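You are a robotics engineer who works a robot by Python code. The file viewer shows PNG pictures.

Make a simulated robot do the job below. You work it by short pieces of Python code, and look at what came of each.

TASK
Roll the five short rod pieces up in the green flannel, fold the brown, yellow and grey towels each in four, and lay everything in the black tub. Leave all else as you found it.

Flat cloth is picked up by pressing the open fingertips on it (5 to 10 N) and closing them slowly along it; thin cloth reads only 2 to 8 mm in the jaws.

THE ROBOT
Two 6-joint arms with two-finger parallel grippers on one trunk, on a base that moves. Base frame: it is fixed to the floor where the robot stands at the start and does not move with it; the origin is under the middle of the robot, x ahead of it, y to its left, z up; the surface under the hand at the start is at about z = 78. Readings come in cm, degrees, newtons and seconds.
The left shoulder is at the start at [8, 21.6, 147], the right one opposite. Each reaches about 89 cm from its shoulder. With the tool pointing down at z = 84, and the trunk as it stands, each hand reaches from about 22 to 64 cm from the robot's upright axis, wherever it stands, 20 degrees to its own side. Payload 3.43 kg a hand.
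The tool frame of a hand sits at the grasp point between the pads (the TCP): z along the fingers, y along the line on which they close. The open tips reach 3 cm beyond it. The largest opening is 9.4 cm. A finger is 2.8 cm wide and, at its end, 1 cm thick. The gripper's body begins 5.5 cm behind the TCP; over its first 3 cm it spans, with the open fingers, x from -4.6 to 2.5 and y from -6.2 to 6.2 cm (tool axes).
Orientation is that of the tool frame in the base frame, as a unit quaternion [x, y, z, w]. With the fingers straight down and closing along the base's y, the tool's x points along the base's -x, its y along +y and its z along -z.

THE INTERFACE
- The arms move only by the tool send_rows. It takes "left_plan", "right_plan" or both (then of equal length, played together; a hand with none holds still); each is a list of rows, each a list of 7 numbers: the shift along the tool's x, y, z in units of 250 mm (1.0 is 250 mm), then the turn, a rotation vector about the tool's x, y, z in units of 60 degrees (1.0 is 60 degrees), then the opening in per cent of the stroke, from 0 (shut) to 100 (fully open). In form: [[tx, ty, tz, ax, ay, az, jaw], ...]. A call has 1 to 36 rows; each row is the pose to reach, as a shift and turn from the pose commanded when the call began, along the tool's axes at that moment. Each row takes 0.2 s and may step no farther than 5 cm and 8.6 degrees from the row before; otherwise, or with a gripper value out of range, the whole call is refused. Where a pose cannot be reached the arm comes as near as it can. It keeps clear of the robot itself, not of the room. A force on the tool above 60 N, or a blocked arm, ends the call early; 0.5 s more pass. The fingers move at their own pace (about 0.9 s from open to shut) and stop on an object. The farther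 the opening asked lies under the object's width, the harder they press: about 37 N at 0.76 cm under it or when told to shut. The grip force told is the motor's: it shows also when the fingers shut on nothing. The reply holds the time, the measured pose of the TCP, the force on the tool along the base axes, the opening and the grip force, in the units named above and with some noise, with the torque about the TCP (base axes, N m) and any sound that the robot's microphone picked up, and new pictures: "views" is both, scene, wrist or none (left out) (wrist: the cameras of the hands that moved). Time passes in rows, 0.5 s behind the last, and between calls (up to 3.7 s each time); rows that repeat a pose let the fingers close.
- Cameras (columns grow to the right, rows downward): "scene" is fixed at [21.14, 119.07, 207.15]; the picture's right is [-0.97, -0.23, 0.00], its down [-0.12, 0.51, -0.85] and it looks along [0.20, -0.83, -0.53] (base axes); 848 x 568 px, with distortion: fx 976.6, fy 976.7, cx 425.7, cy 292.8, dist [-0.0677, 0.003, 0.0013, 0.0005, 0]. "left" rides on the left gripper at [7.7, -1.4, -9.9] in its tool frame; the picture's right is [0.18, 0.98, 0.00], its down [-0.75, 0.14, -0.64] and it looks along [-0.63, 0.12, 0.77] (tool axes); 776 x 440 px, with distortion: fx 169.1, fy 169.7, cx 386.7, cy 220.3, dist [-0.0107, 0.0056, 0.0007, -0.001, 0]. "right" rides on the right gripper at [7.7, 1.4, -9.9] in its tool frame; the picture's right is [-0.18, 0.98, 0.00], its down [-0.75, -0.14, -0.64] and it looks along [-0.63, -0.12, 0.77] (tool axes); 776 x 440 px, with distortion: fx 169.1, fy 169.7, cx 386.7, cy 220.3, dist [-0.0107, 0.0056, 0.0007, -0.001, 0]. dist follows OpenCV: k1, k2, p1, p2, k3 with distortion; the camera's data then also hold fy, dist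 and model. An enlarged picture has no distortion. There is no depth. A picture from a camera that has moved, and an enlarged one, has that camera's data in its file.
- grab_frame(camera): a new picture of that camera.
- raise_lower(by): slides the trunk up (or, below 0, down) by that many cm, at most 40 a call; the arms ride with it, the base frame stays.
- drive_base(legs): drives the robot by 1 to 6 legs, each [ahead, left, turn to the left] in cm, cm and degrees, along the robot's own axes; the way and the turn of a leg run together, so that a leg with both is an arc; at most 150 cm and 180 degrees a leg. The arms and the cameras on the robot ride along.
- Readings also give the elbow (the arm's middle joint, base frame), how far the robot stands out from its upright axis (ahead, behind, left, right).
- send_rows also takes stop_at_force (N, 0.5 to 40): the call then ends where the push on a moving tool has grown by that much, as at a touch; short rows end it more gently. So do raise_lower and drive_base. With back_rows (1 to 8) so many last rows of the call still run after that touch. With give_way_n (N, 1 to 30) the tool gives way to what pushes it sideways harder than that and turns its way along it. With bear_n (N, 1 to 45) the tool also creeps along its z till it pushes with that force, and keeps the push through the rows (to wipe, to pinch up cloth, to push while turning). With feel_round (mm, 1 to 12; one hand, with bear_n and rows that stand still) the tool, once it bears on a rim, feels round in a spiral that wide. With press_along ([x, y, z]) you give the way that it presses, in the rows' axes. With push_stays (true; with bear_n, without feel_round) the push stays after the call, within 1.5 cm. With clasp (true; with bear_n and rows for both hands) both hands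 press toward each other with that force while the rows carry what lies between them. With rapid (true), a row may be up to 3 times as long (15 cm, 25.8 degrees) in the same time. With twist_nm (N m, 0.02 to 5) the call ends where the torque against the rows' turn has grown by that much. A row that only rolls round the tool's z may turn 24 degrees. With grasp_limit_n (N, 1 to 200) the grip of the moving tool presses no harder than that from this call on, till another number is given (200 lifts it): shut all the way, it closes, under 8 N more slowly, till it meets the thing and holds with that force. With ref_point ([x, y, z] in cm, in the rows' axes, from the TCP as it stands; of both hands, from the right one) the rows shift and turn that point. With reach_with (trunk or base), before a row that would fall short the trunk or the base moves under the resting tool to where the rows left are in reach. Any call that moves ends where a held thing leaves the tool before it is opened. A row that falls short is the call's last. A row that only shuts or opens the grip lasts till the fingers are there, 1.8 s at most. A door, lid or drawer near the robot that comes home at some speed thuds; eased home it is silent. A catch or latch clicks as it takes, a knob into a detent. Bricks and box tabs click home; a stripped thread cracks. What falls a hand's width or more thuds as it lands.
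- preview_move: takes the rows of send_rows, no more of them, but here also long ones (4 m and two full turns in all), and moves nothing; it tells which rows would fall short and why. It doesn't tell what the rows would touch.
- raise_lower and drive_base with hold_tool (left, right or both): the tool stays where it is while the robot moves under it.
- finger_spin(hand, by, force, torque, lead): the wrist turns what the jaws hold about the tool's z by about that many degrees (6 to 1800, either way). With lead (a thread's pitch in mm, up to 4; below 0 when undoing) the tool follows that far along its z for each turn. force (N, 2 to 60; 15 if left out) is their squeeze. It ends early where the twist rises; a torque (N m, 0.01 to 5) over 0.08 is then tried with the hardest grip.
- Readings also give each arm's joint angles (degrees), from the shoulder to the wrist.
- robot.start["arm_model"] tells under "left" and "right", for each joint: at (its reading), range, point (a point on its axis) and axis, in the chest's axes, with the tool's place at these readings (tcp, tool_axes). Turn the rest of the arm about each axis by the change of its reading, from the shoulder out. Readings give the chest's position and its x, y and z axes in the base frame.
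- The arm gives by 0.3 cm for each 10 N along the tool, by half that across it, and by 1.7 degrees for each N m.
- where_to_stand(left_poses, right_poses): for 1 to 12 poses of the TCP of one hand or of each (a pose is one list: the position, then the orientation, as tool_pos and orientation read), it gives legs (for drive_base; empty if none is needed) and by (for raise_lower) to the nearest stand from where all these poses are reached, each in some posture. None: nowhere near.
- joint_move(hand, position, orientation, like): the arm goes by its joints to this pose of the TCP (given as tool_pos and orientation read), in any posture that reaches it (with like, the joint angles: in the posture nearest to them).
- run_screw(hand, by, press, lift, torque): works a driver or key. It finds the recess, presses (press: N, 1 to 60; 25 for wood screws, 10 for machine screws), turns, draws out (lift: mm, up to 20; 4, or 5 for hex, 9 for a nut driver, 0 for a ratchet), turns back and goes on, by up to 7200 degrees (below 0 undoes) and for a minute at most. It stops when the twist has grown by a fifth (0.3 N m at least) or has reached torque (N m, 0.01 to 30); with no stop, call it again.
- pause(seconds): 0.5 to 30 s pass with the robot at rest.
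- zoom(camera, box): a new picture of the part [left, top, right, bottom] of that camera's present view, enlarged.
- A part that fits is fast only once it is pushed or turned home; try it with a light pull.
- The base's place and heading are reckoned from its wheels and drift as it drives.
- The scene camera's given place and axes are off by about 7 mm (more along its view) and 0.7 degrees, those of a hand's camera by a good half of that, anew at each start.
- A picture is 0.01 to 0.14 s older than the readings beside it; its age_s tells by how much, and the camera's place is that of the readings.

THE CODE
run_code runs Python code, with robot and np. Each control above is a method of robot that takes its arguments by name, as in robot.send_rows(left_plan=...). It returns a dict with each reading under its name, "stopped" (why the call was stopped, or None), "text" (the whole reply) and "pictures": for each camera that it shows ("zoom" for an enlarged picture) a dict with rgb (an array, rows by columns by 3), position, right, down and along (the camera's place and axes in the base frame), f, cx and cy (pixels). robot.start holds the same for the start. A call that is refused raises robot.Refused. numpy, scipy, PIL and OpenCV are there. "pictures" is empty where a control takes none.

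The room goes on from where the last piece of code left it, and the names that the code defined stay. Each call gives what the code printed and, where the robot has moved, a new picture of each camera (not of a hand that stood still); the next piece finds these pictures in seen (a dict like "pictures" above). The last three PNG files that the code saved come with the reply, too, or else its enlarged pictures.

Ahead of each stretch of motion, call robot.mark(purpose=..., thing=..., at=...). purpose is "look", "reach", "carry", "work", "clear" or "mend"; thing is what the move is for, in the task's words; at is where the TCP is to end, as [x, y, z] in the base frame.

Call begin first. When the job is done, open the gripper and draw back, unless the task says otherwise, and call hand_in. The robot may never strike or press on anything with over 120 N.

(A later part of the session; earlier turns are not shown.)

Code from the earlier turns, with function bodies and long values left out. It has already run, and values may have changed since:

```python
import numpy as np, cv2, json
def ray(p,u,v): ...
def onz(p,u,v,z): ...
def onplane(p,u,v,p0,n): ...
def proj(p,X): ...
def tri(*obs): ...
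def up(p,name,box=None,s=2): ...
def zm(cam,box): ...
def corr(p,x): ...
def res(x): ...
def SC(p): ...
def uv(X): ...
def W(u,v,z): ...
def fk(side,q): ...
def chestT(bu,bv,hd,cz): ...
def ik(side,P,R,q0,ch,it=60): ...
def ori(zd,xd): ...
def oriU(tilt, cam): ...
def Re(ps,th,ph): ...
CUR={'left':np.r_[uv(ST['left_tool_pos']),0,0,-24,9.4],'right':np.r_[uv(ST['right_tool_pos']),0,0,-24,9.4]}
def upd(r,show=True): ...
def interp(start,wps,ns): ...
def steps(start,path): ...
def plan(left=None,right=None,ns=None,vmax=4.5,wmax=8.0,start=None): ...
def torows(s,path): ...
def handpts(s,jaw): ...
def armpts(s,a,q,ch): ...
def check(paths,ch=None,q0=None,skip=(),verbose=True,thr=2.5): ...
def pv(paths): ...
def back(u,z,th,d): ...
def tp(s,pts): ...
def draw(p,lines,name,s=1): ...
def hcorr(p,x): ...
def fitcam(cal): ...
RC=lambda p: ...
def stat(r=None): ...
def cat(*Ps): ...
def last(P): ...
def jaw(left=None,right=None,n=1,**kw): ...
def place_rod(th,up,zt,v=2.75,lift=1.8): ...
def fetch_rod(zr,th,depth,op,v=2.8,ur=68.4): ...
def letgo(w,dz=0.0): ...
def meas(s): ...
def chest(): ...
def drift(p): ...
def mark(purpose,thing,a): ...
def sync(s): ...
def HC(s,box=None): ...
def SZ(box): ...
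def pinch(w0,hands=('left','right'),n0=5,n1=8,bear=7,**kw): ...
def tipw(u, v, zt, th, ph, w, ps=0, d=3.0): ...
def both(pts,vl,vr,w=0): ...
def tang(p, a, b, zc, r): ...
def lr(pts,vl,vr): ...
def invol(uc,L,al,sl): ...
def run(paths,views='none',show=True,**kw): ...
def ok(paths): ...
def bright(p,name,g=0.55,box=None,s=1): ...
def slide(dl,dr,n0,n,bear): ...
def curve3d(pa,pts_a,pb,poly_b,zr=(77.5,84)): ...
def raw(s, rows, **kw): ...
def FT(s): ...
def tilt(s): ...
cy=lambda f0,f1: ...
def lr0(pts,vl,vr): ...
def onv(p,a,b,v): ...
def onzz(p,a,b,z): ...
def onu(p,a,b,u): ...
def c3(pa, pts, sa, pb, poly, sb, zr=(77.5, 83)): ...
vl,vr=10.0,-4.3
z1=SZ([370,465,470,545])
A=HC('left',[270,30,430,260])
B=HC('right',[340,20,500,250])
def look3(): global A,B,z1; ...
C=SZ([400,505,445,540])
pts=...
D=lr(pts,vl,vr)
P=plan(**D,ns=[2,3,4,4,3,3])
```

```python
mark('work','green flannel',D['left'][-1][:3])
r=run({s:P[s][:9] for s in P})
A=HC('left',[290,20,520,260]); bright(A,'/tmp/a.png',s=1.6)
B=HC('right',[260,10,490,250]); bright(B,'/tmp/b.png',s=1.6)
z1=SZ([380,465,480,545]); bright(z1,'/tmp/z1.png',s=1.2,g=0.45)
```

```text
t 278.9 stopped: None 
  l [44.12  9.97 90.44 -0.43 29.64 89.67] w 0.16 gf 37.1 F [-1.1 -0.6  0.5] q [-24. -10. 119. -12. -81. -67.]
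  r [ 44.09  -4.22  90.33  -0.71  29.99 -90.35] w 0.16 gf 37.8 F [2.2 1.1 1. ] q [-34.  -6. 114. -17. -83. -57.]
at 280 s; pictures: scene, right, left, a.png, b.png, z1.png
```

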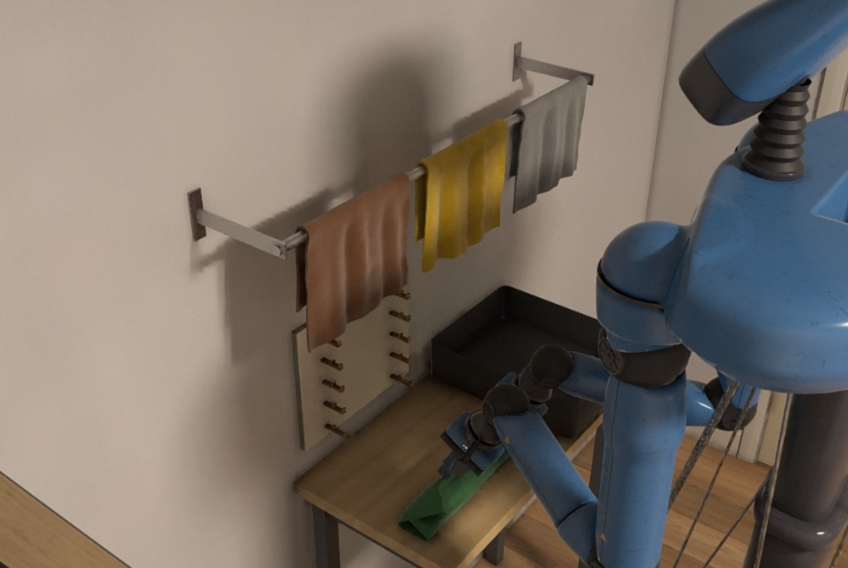

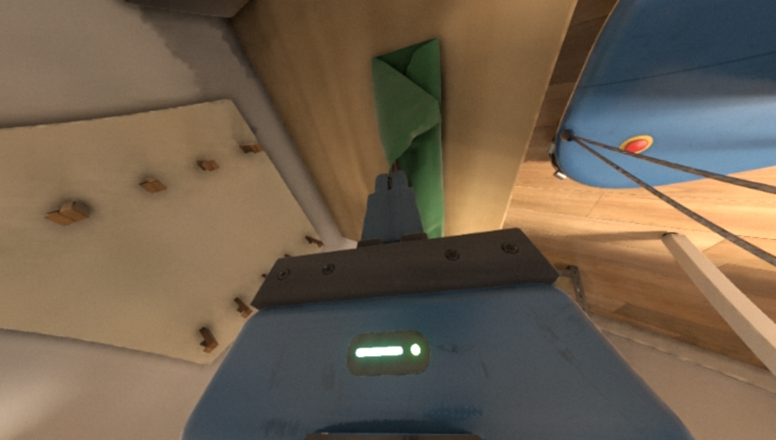

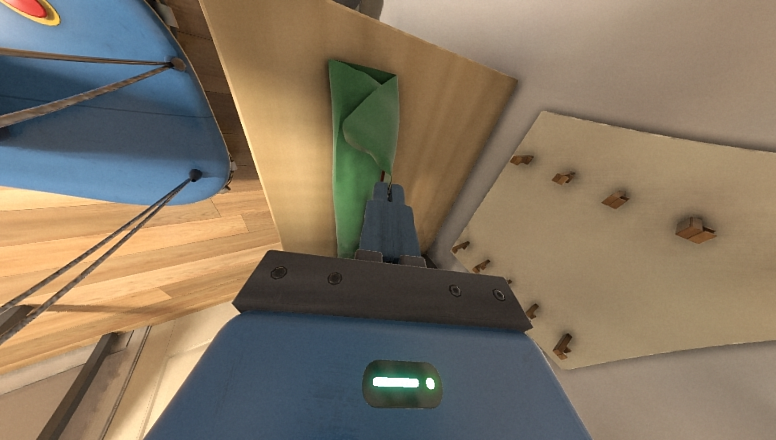

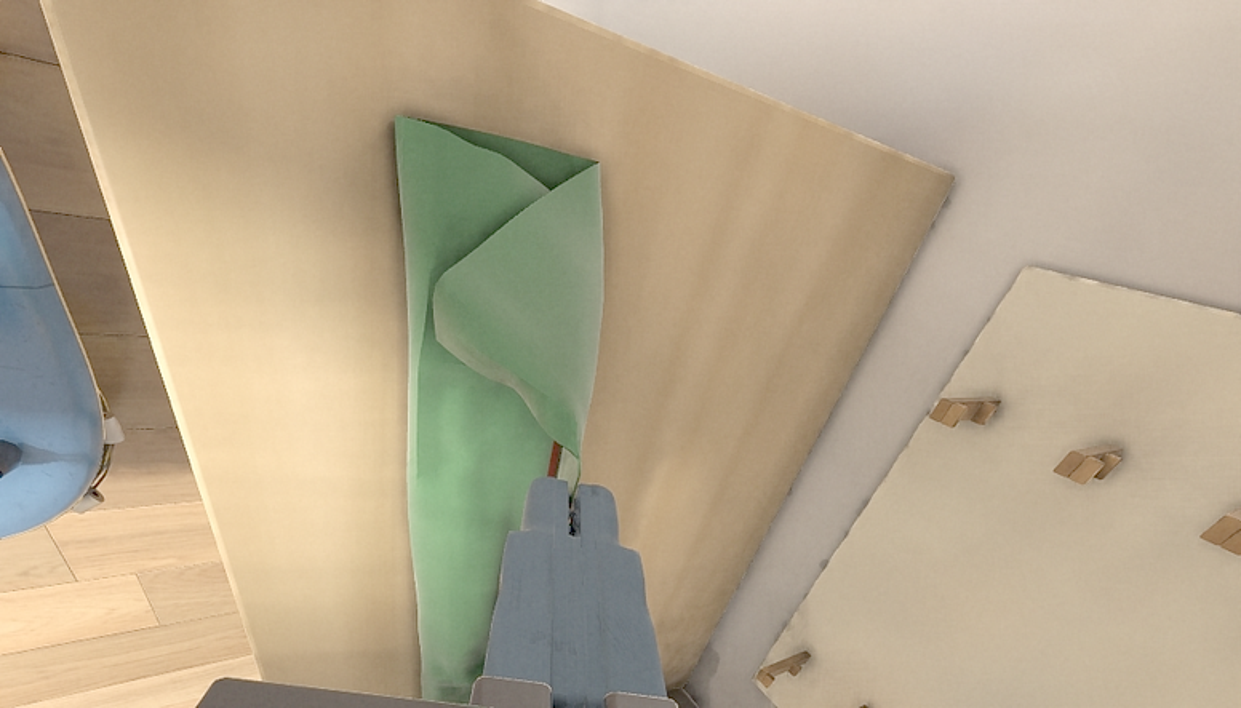

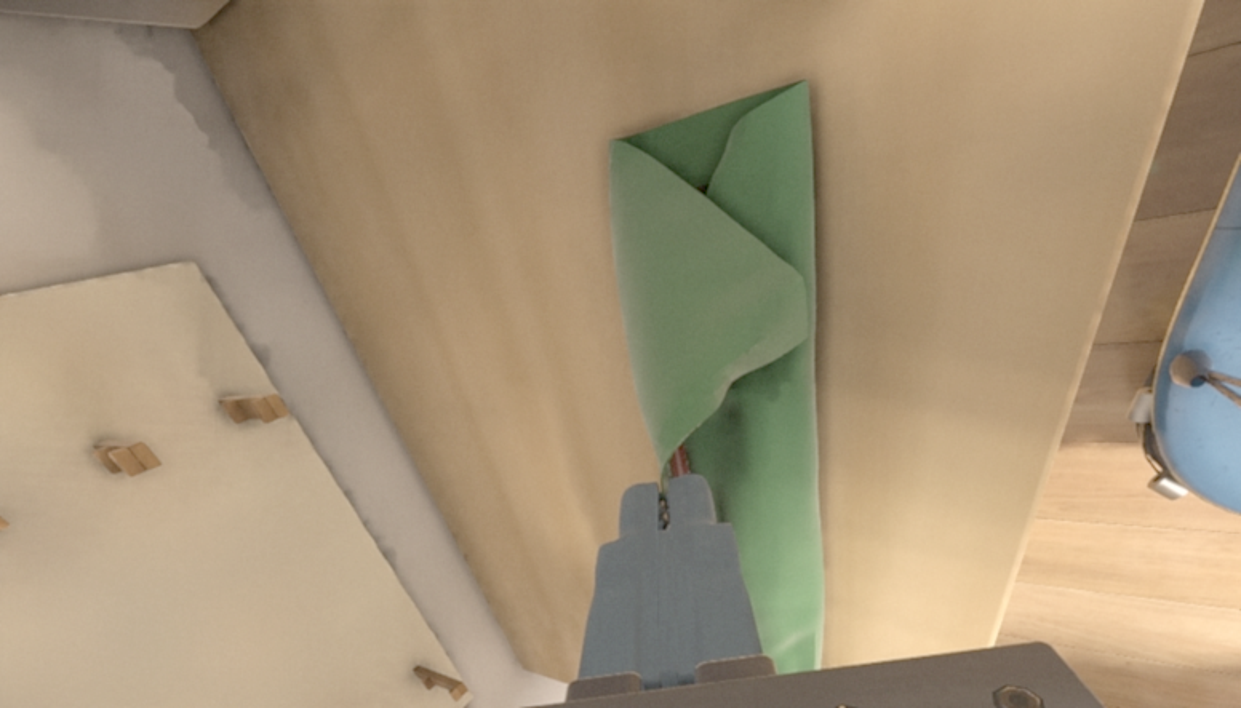

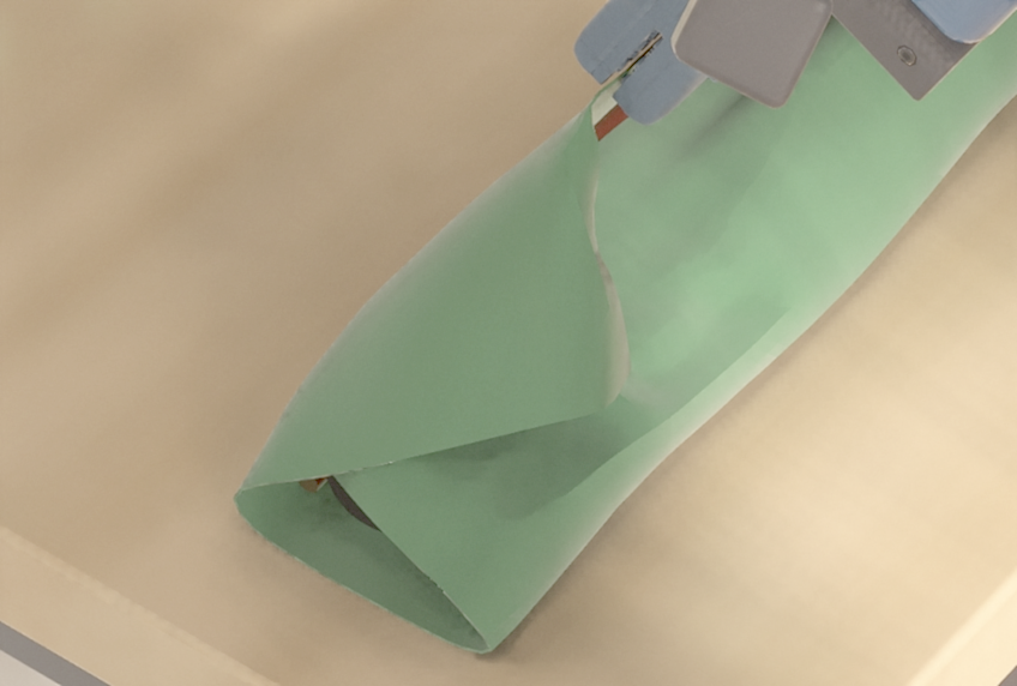

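```python
r=run({s:P[s][9:] for s in P})
A=HC('left',[290,20,520,260]); bright(A,'/tmp/a.png',s=1.6)
B=HC('right',[260,10,490,250]); bright(B,'/tmp/b.png',s=1.6)
z1=SZ([390,470,490,550]); bright(z1,'/tmp/z1.png',s=1.2,g=0.45)
```

```text
t 283.2 stopped: None 
  l [39.36 10.02 81.65  0.17 44.99 90.09] w 0.16 gf 37.9 F [-1.7 -0.8  2.5] q [-34. -23. 107. -32. -49. -42.]
  r [ 39.31  -4.33  81.66   0.22  44.97 -89.96] w 0.16 gf 36.6 F [-0.1 -1.2  2.5] q [-46. -17. 103. -37. -56. -32.]
at 283 s; pictures: scene, right, left, a.png, b.png, z1.png
```

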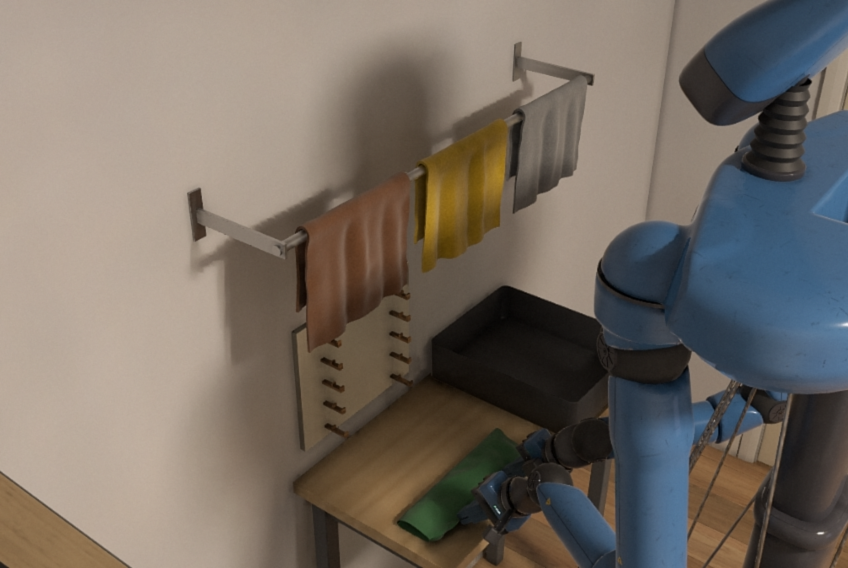

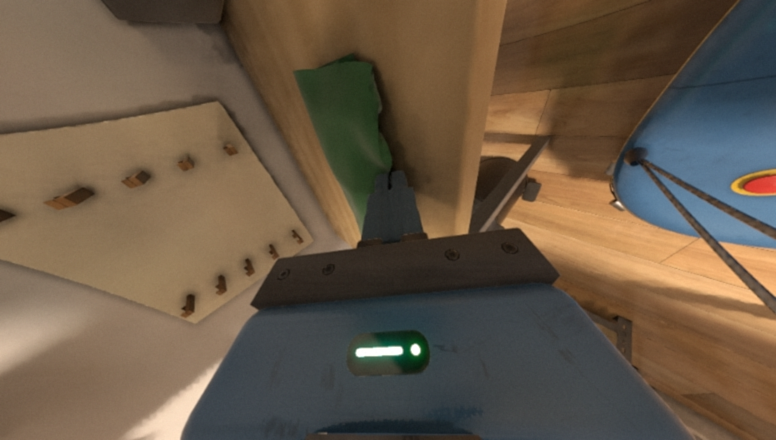

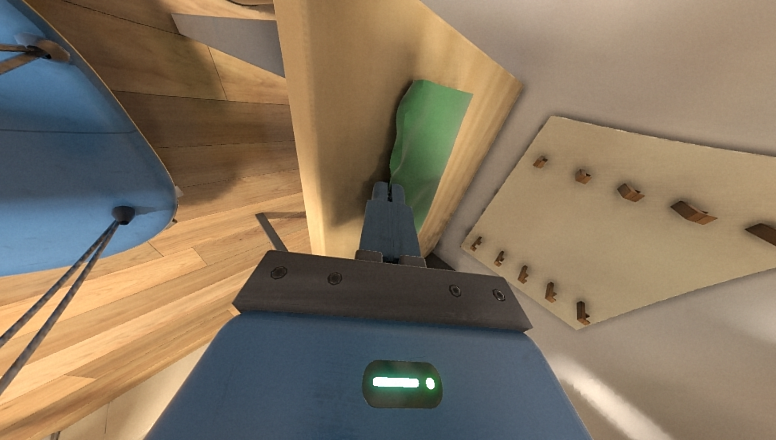

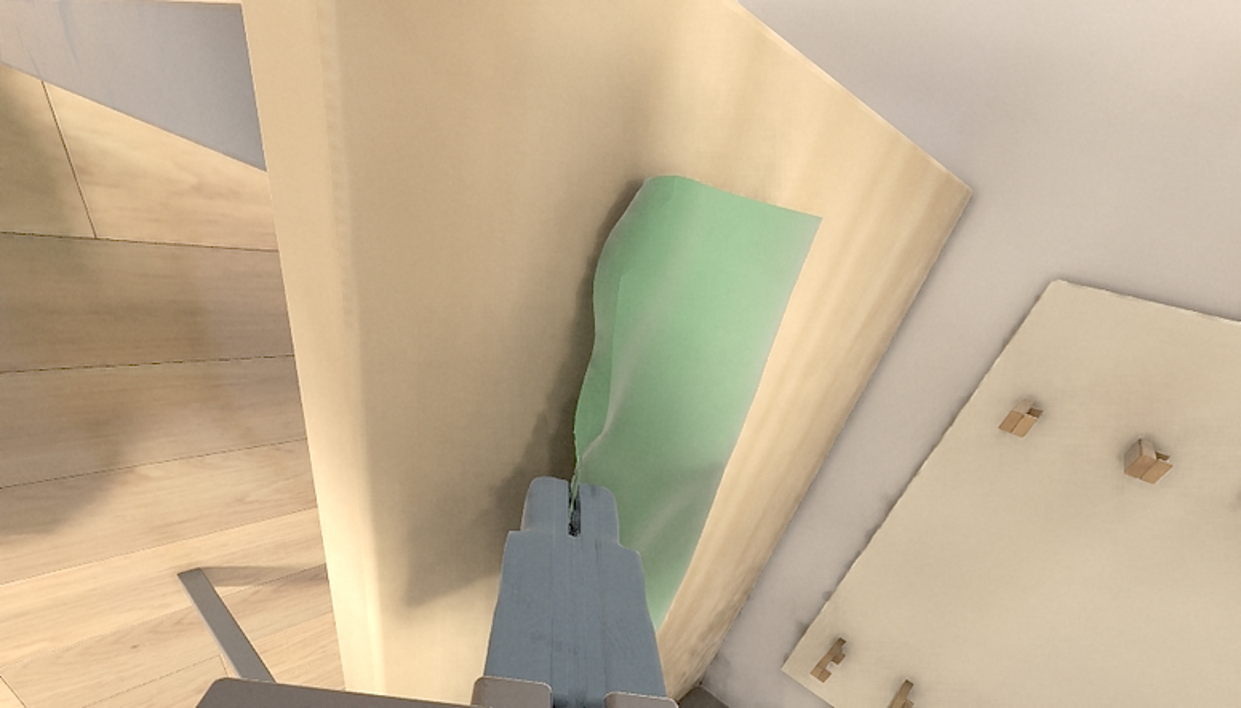

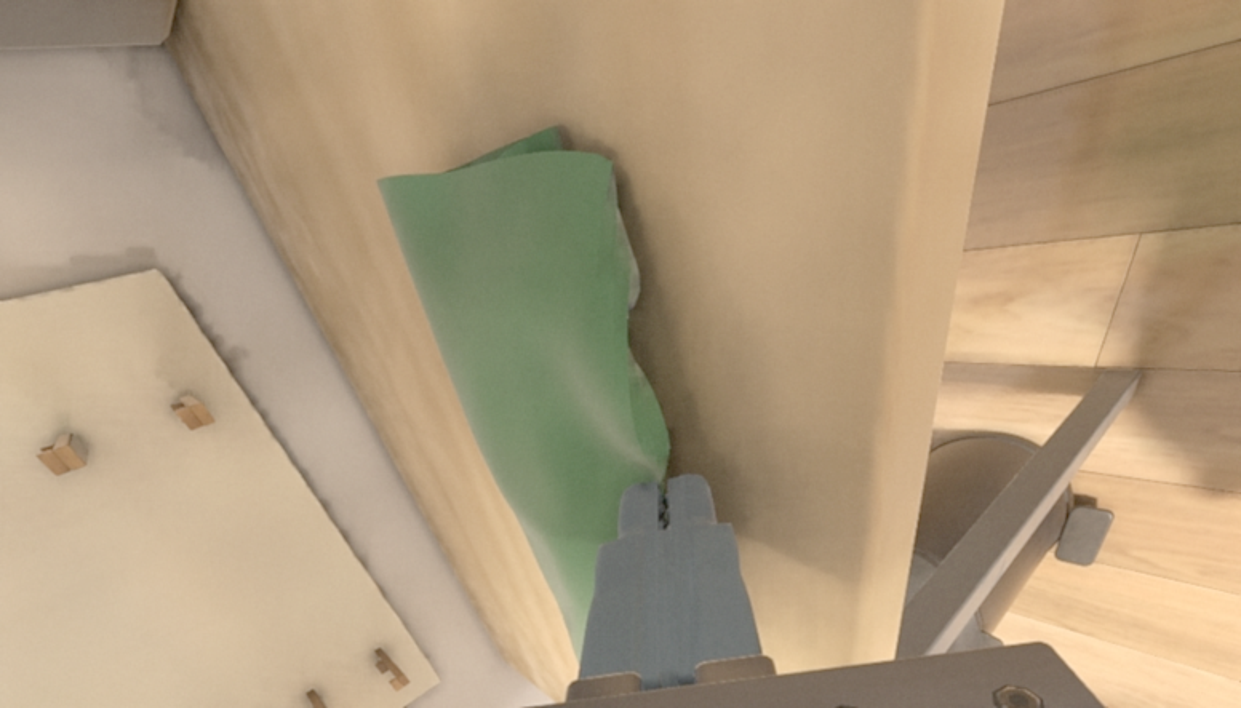

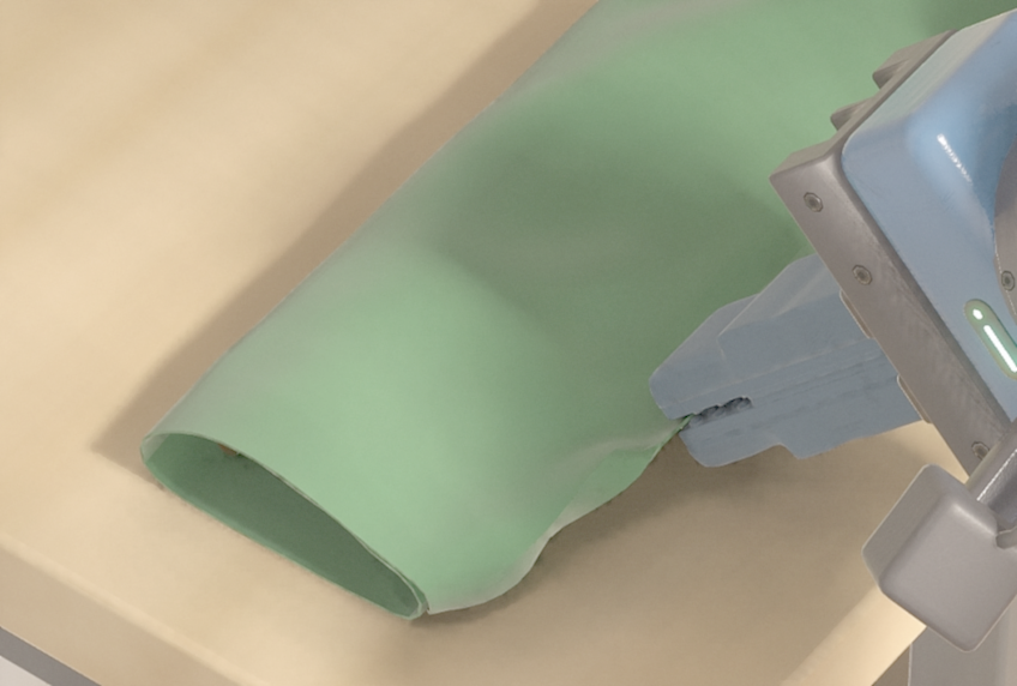

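```python
[sync(s) for s in ('left','right')] if sync.__code__.co_argcount else sync()
CUR['left'][6]=0.16; CUR['right'][6]=0.16
Lw=[tipw(41.4,vl,79.4,45,90,1.3),tipw(41.3,vl,79.4,45,90,1.3),tipw(39.6,vl,80.2,45,90,1.3),tipw(40.0,vl+3,83.5,42,90,2.0),tipw(42.0,20.5,88.0,40,90,3.0)]
Rw=[tipw(41.4,vr,79.4,45,-90,1.3),tipw(41.3,vr,79.4,45,-90,1.3),tipw(39.6,vr,80.2,45,-90,1.3),tipw(41.0,vr+1,83.5,32,-90,3.0),tipw(47.7,3.2,83.2,0,-90,6.6)]
P=plan(left=Lw,right=Rw,ns=[2,1,3,3,6]); check(P); print(ok(P))
```

```text
left 15 rows; ik err 0.01 @ 3 qmin [-38. -28. 107. -34. -60. -86.] qmax [ -3. -23. 127.  -2. -49. -38.] dq 7.0 {'table': (0.2, 1, 31)}
right 15 rows; ik err 0.01 @ 3 qmin [ -49.  -19.   82.  -38. -100.  -58.] qmax [-32.  18. 112.   0. -57. -29.] dq 8.0 {'table': (0.2, 1, 1)}
 arm gap 5.1 @ 1
True
at 283 s; pictures: scene
```

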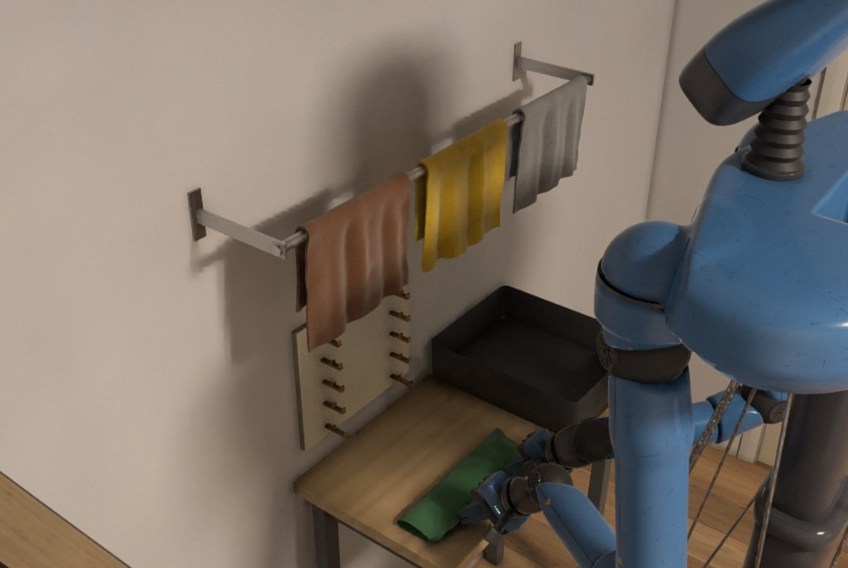

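```python
mark('clear','green flannel',Lw[-1][:3])
r=run({s:P[s][:6] for s in P})
mark('reach','rod pieces rolled in the green flannel',Rw[-1][:3])
r=run({s:P[s][6:] for s in P})
A=HC('left',[290,100,520,260]); bright(A,'/tmp/a.png',s=1.6)
B=HC('right',[270,20,510,250]); bright(B,'/tmp/b.png',s=1.6)
z1=SZ([390,420,540,550]); bright(z1,'/tmp/z1.png',s=1.2,g=0.45)
```

```text
t 284.8 stopped: None 
  l [37.46 10.03 82.32  0.17 44.99 90.09] w 1.25 gf 0.1 F [-1.  -0.4  0.8] q [-38. -26. 110. -34. -51. -38.]
  r [ 37.45  -4.32  82.38   0.22  44.97 -89.96] w 1.35 gf 0.0 F [ 0.6 -0.8  1.2] q [-49. -20. 106. -38. -59. -29.]
t 287.0 stopped: None 
  l [40.13 20.49 90.34 -0.37 40.18 89.58] w 2.86 gf 0.0 F [-1.2 -0.3  0.8] q [ -3. -27. 127.  -2. -60. -87.]
  r [ 47.77   3.14  86.25   0.     0.16 -89.99] w 6.45 gf 0.2 F [-0.2  0.  -0.5] q [ -32.   18.   82.   -0. -100.  -58.]
at 287 s; pictures: scene, right, left, a.png, b.png, z1.png
```

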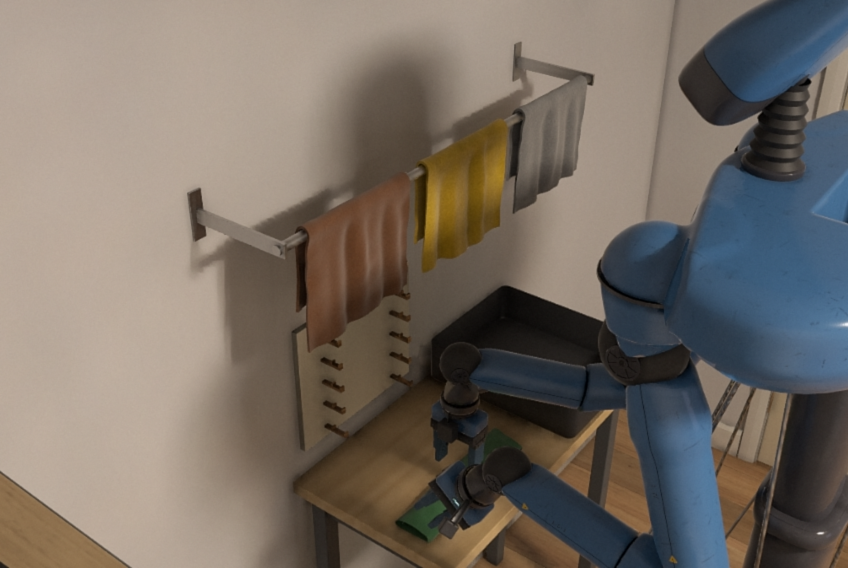

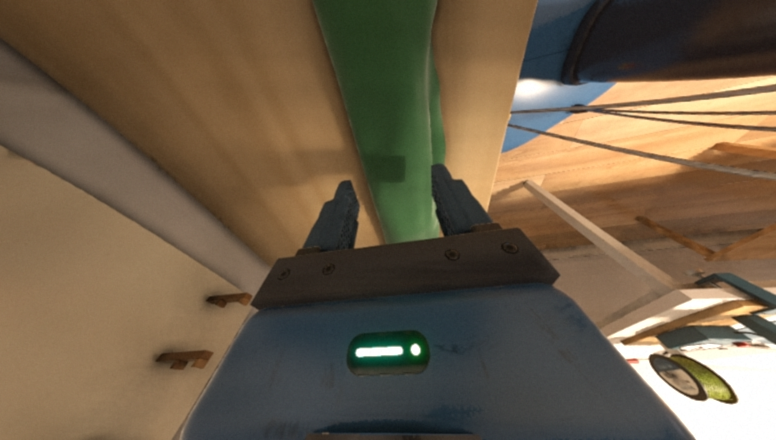

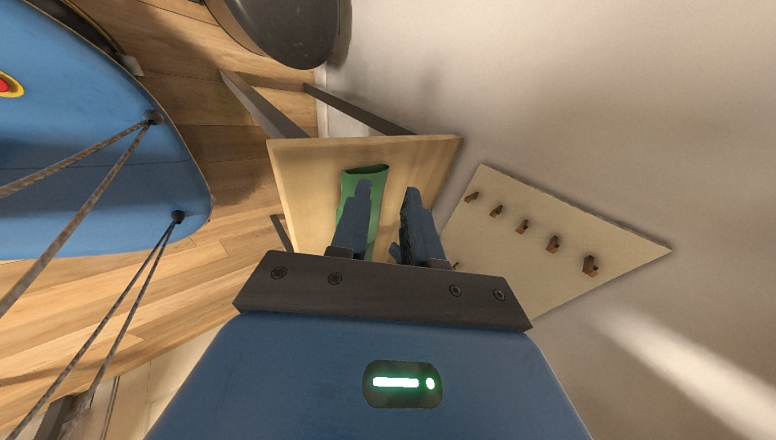

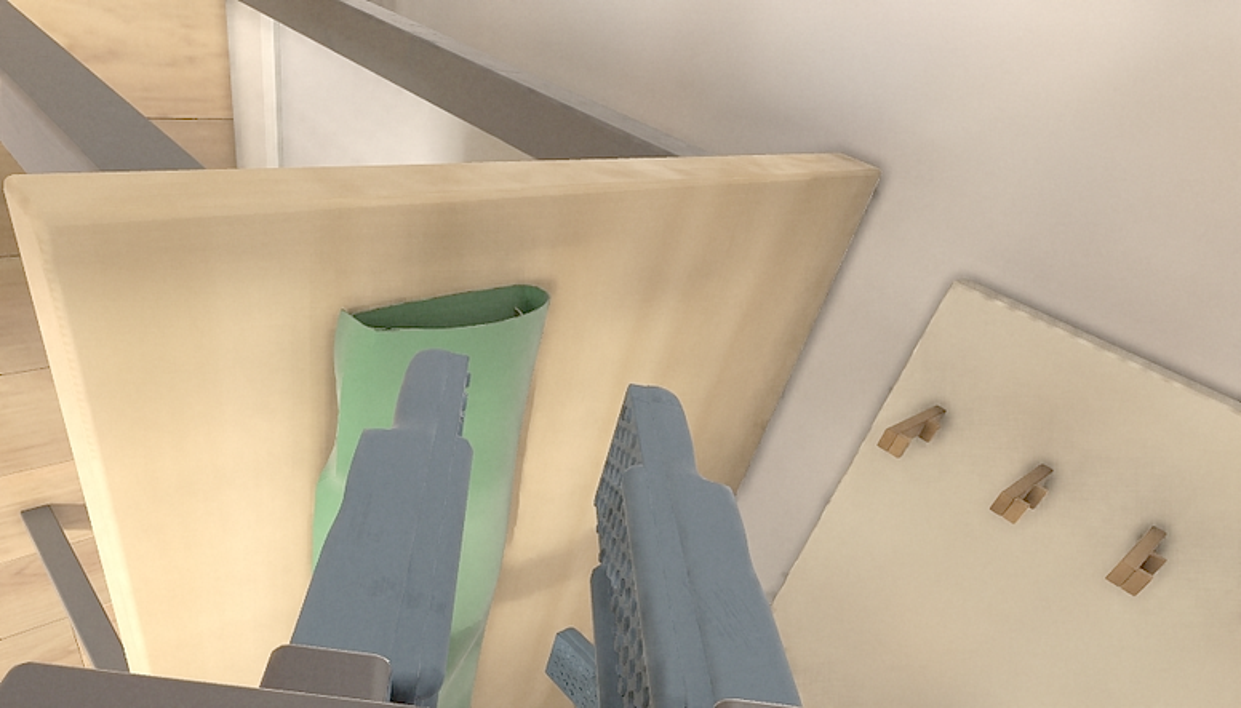

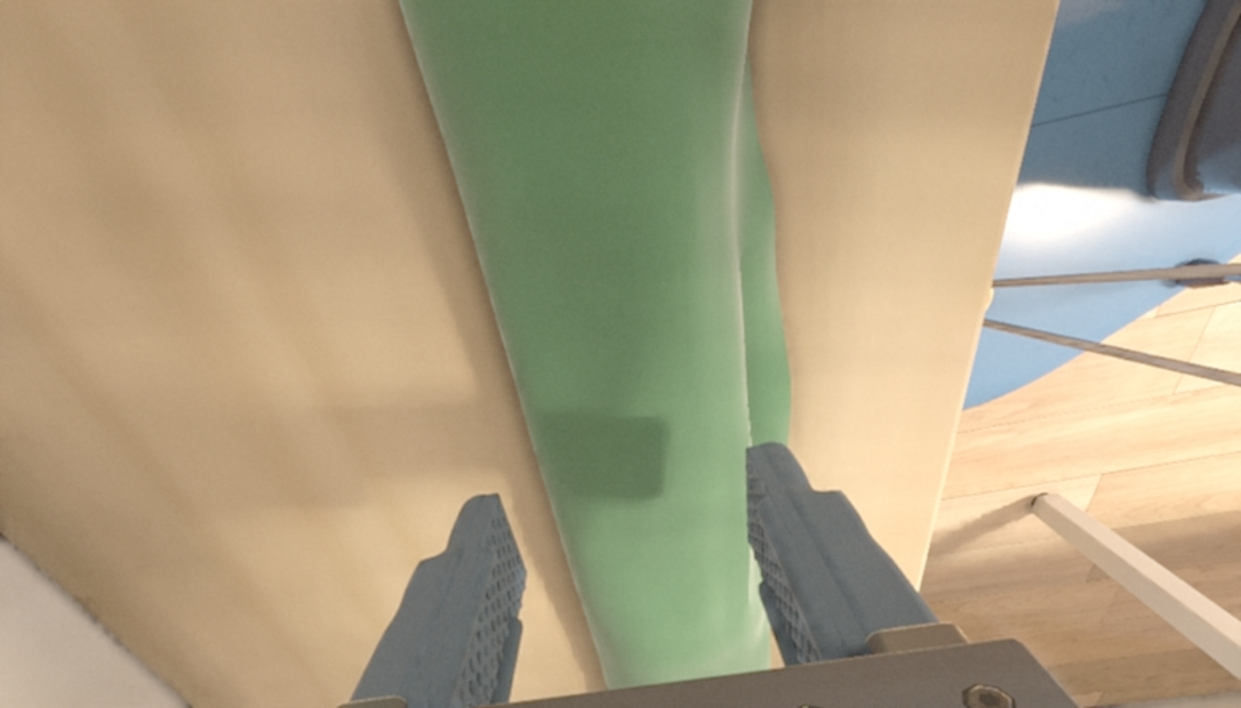

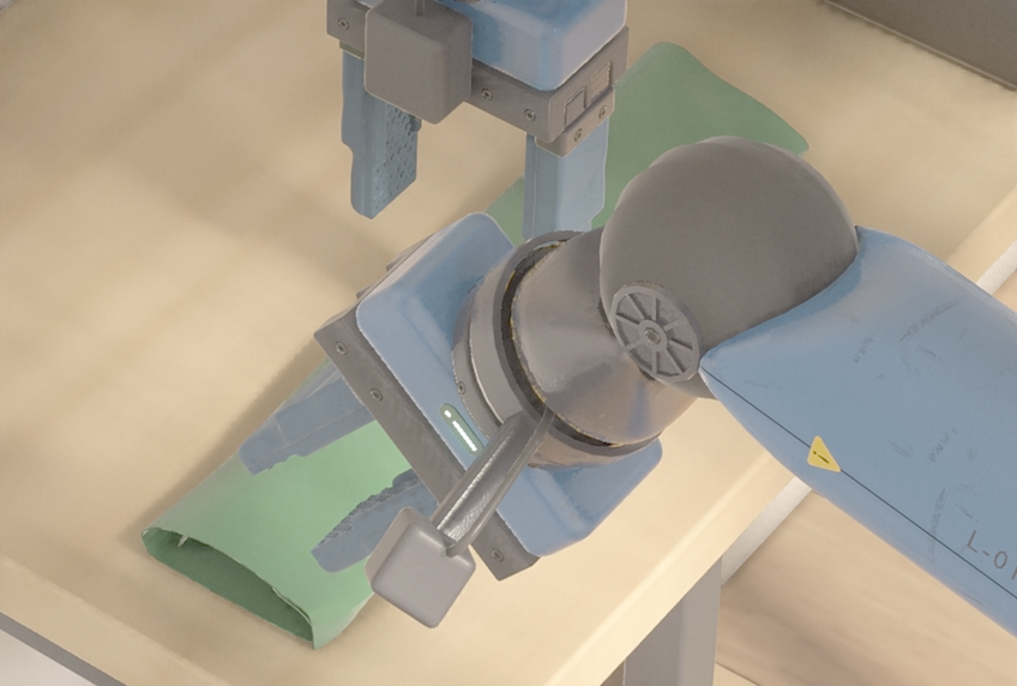

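```python
print('far',[np.round(onzz(B,a/1.6,b/1.6,79.3),1) for a,b in [(400,2),(465,210),(530,440),(560,530),(607,685)]])
print('near bulge',[np.round(onzz(B,a/1.6,b/1.6,79.5),1) for a,b in [(750,2),(741,200),(748,380),(750,440),(765,620)]])
print('tail',[np.round(onzz(B,a/1.6,b/1.6,78.2),1) for a,b in [(748,70),(772,190),(778,280),(790,380),(787,440)]])
print('A near',[np.round(onzz(A,a/1.6,b/1.6,78.3),1) for a,b in [(342,312),(334,350),(336,430),(316,490),(312,560)]])
print('A far',[np.round(onzz(A,a/1.6,b/1.6,80),1) for a,b in [(549,296),(525,430),(505,550),(485,630),(472,700)]])
C=HC('left',[330,150,400,200]); bright(C,'/tmp/c.png',g=0.4,s=1.6)
E=HC('right'); bright(E,'/tmp/e.png',s=1.6)
```

```text
far [array([50.9, -7.5, 79.3]), array([50.9, -3.9, 79.3]), array([50.9,  2.1, 79.3]), array([50.8,  5.6, 79.3]), array([50.7, 14.2, 79.3])]
near bulge [array([43.7, -6.1, 79.5]), array([44. , -2.9, 79.5]), array([43.9,  1.5, 79.5]), array([43.8,  3.4, 79.5]), array([43.3, 11.3, 79.5])]
tail [array([43.5, -5.2, 78.2]), array([42.9, -2.8, 78.2]), array([42.7, -0.7, 78.2]), array([42.3,  2.2, 78.2]), array([42.3,  4.2, 78.2])]
A near [array([43.1, 18.2, 78.3]), array([42.9, 17. , 78.3]), array([43. , 14.1, 78.3]), array([42.3, 11.9, 78.3]), array([42.1,  8.6, 78.3])]
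A far [array([49.7, 18.6, 80. ]), array([49.9, 13.3, 80. ]), array([50.2,  7. , 80. ]), array([50. ,  1.9, 80. ]), array([50.1, -3.6, 80. ])]
at 287 s; pictures: c.png, e.png
```

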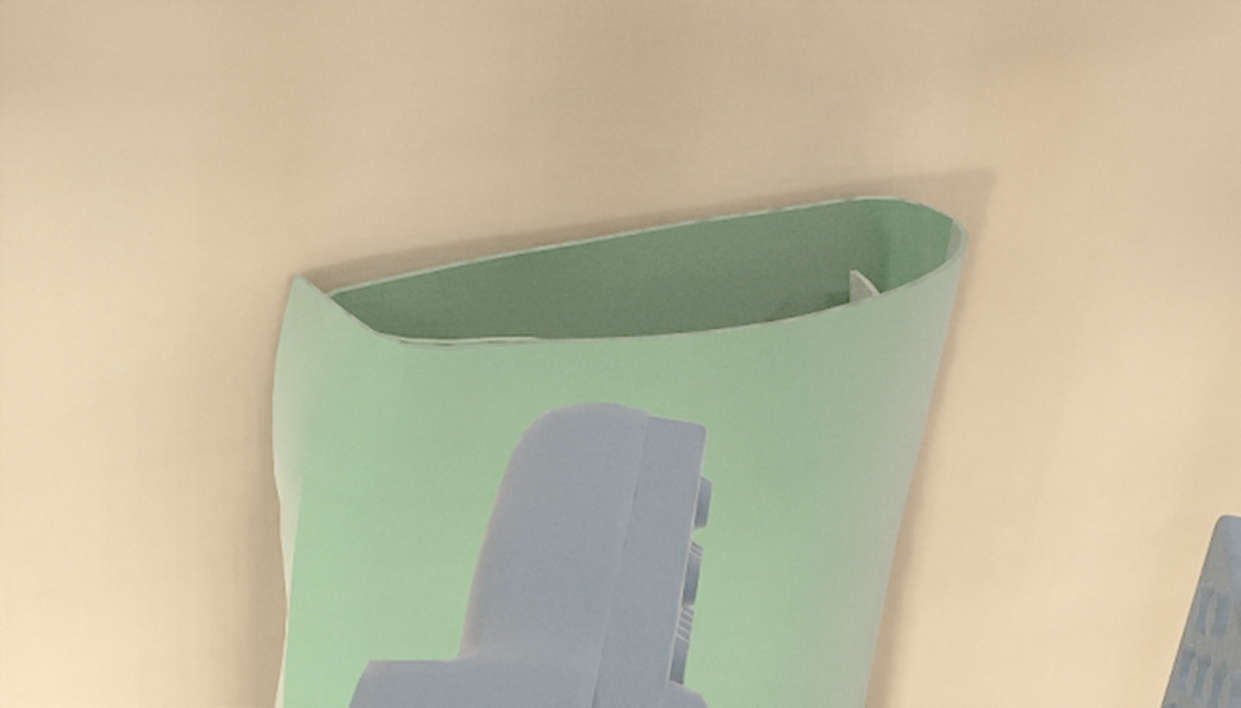

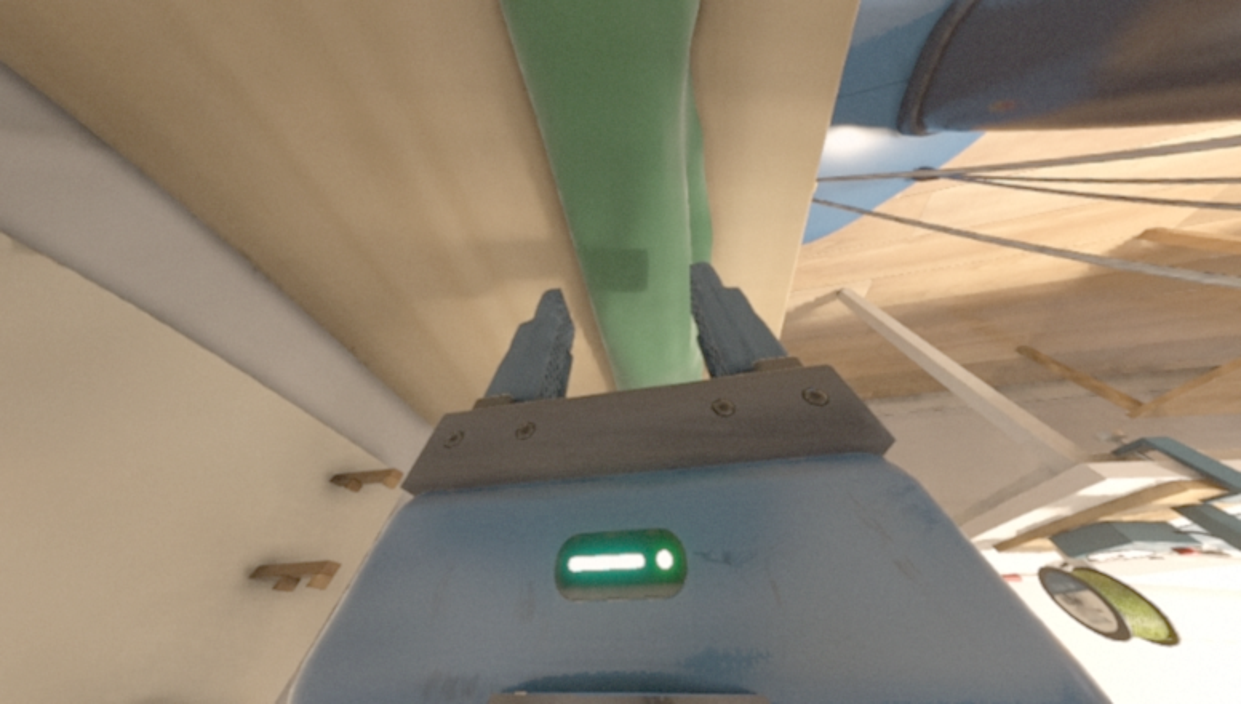

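```python
mark('reach','rod pieces rolled in the green flannel',[47.95,3.2,81.45])
P=plan(right=[[47.95,3.2,84.3,0,0,-90,6.5],[47.95,3.2,81.45,0,0,-90,6.5]],ns=[1,5]); check(P)
r=run(P,stop_at_force=8)
A=HC('left',[320,140,420,260]); bright(A,'/tmp/a.png',s=1.6)
B=HC('right',[270,20,510,250]); bright(B,'/tmp/b.png',s=1.6)
```

```text
right 6 rows; ik err 0.01 @ 3 qmin [-32.  19.  72.   0. -96. -58.] qmax [-32.  19.  78.   0. -91. -58.] dq 2.0 {'table': (0.5, 5, 0)}
 arm gap 11.0 @ 0
t 289.3 stopped: None 
  l [40.1  20.49 90.31 -0.39 40.18 89.57] w 2.86 gf 0.1 F [-1.2 -0.3  0.6] q [ -3. -27. 127.  -2. -60. -87.]
  r [ 47.94   3.22  81.39   0.     0.16 -89.99] w 6.45 gf 0.0 F [ 1.  -1.   0.6] q [-32.  19.  72.  -0. -91. -58.]
at 289 s; pictures: scene, right, a.png, b.png
```

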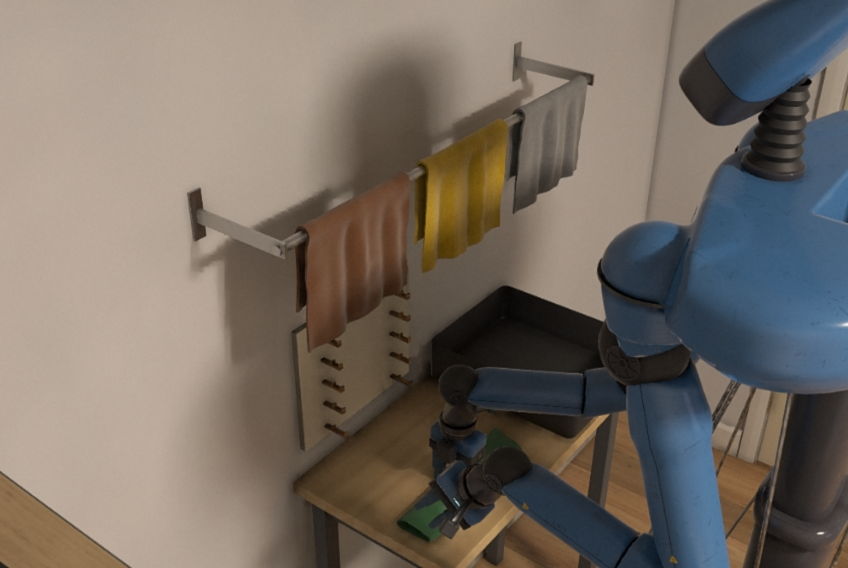

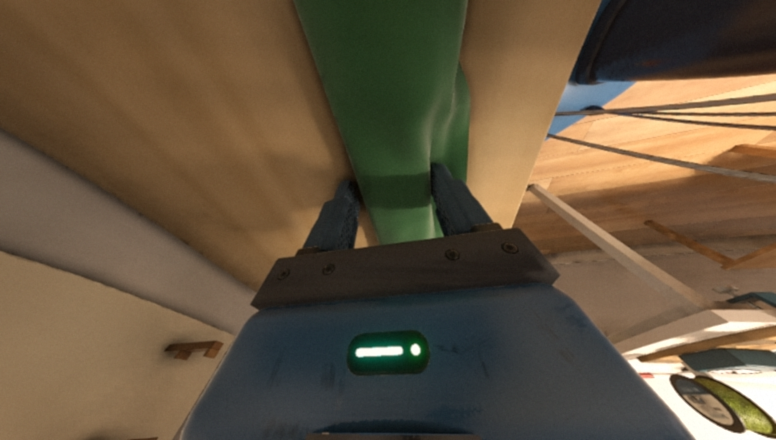

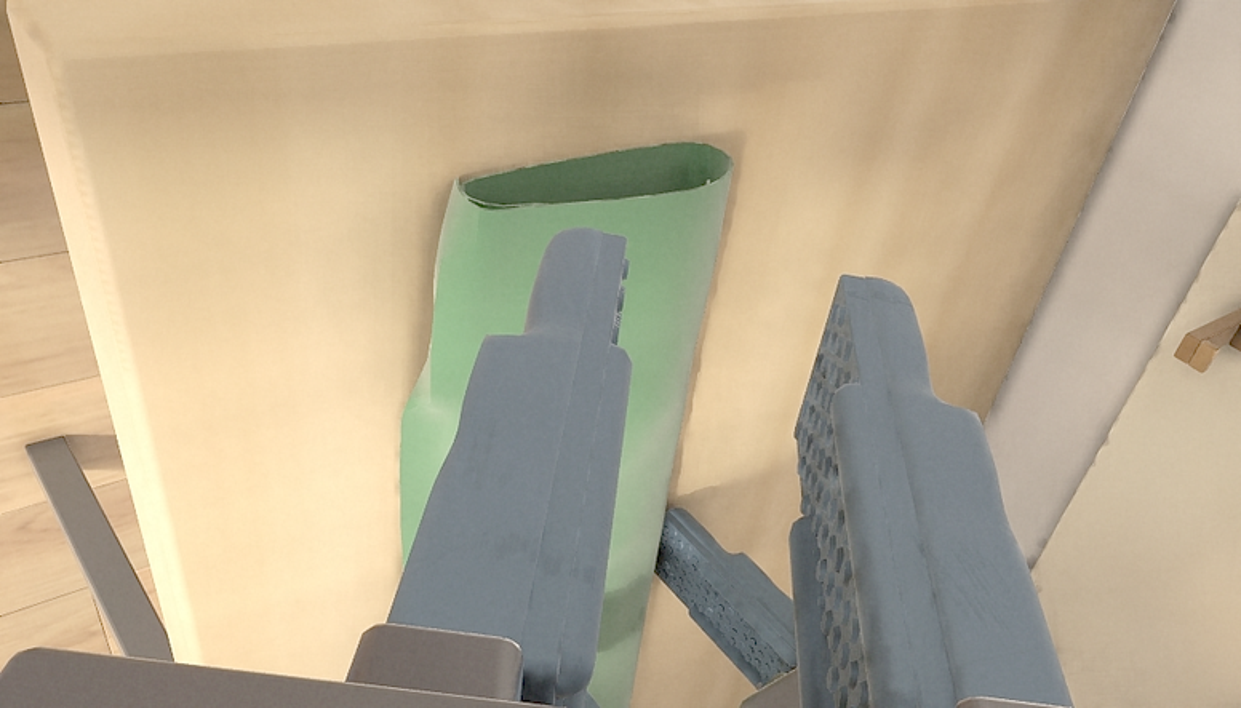

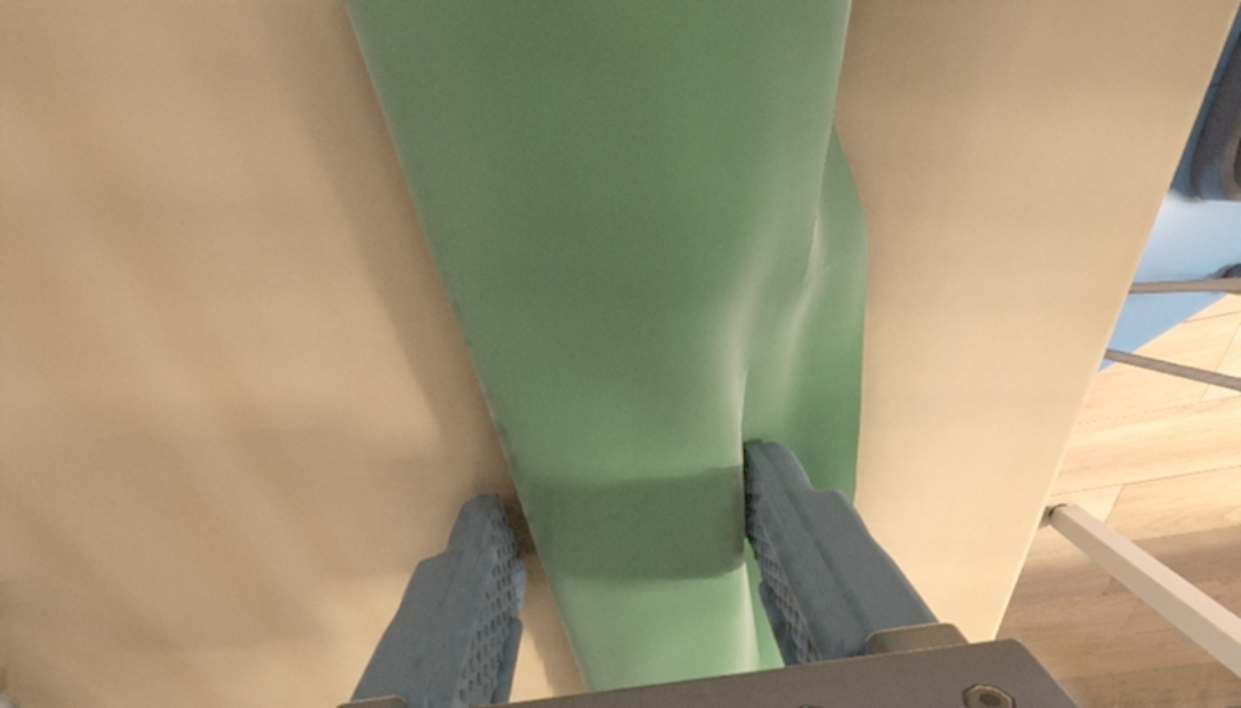

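```python
mark('work','rod pieces rolled in the green flannel',[48.95,3.2,81.4])
P=plan(right=[[48.95,3.2,81.4,0,0,-90,2.8],[48.95,3.2,81.4,0,0,-90,0]],ns=[10,3])
r=run(P,grasp_limit_n=30)
A=HC('left',[320,140,420,260]); bright(A,'/tmp/a.png',s=1.6)
B=HC('right',[270,20,510,250]); bright(B,'/tmp/b.png',s=1.6)
z1=SZ([390,420,540,550]); bright(z1,'/tmp/z1.png',s=1.2,g=0.45)
```

```text
t 292.6 stopped: None 
  l [40.   20.46 90.33  0.05 40.02 90.19] w 2.86 gf 0.0 F [-2.  -0.6  1.3] q [ -3. -27. 127.  -2. -60. -86.]
  r [ 48.5    3.19  81.48   0.    -0.83 -89.48] w 2.78 gf 29.0 F [-12.   -0.4   7. ] q [-31.  20.  70.   0. -91. -58.]
at 294 s; pictures: scene, right, a.png, b.png, z1.png
```

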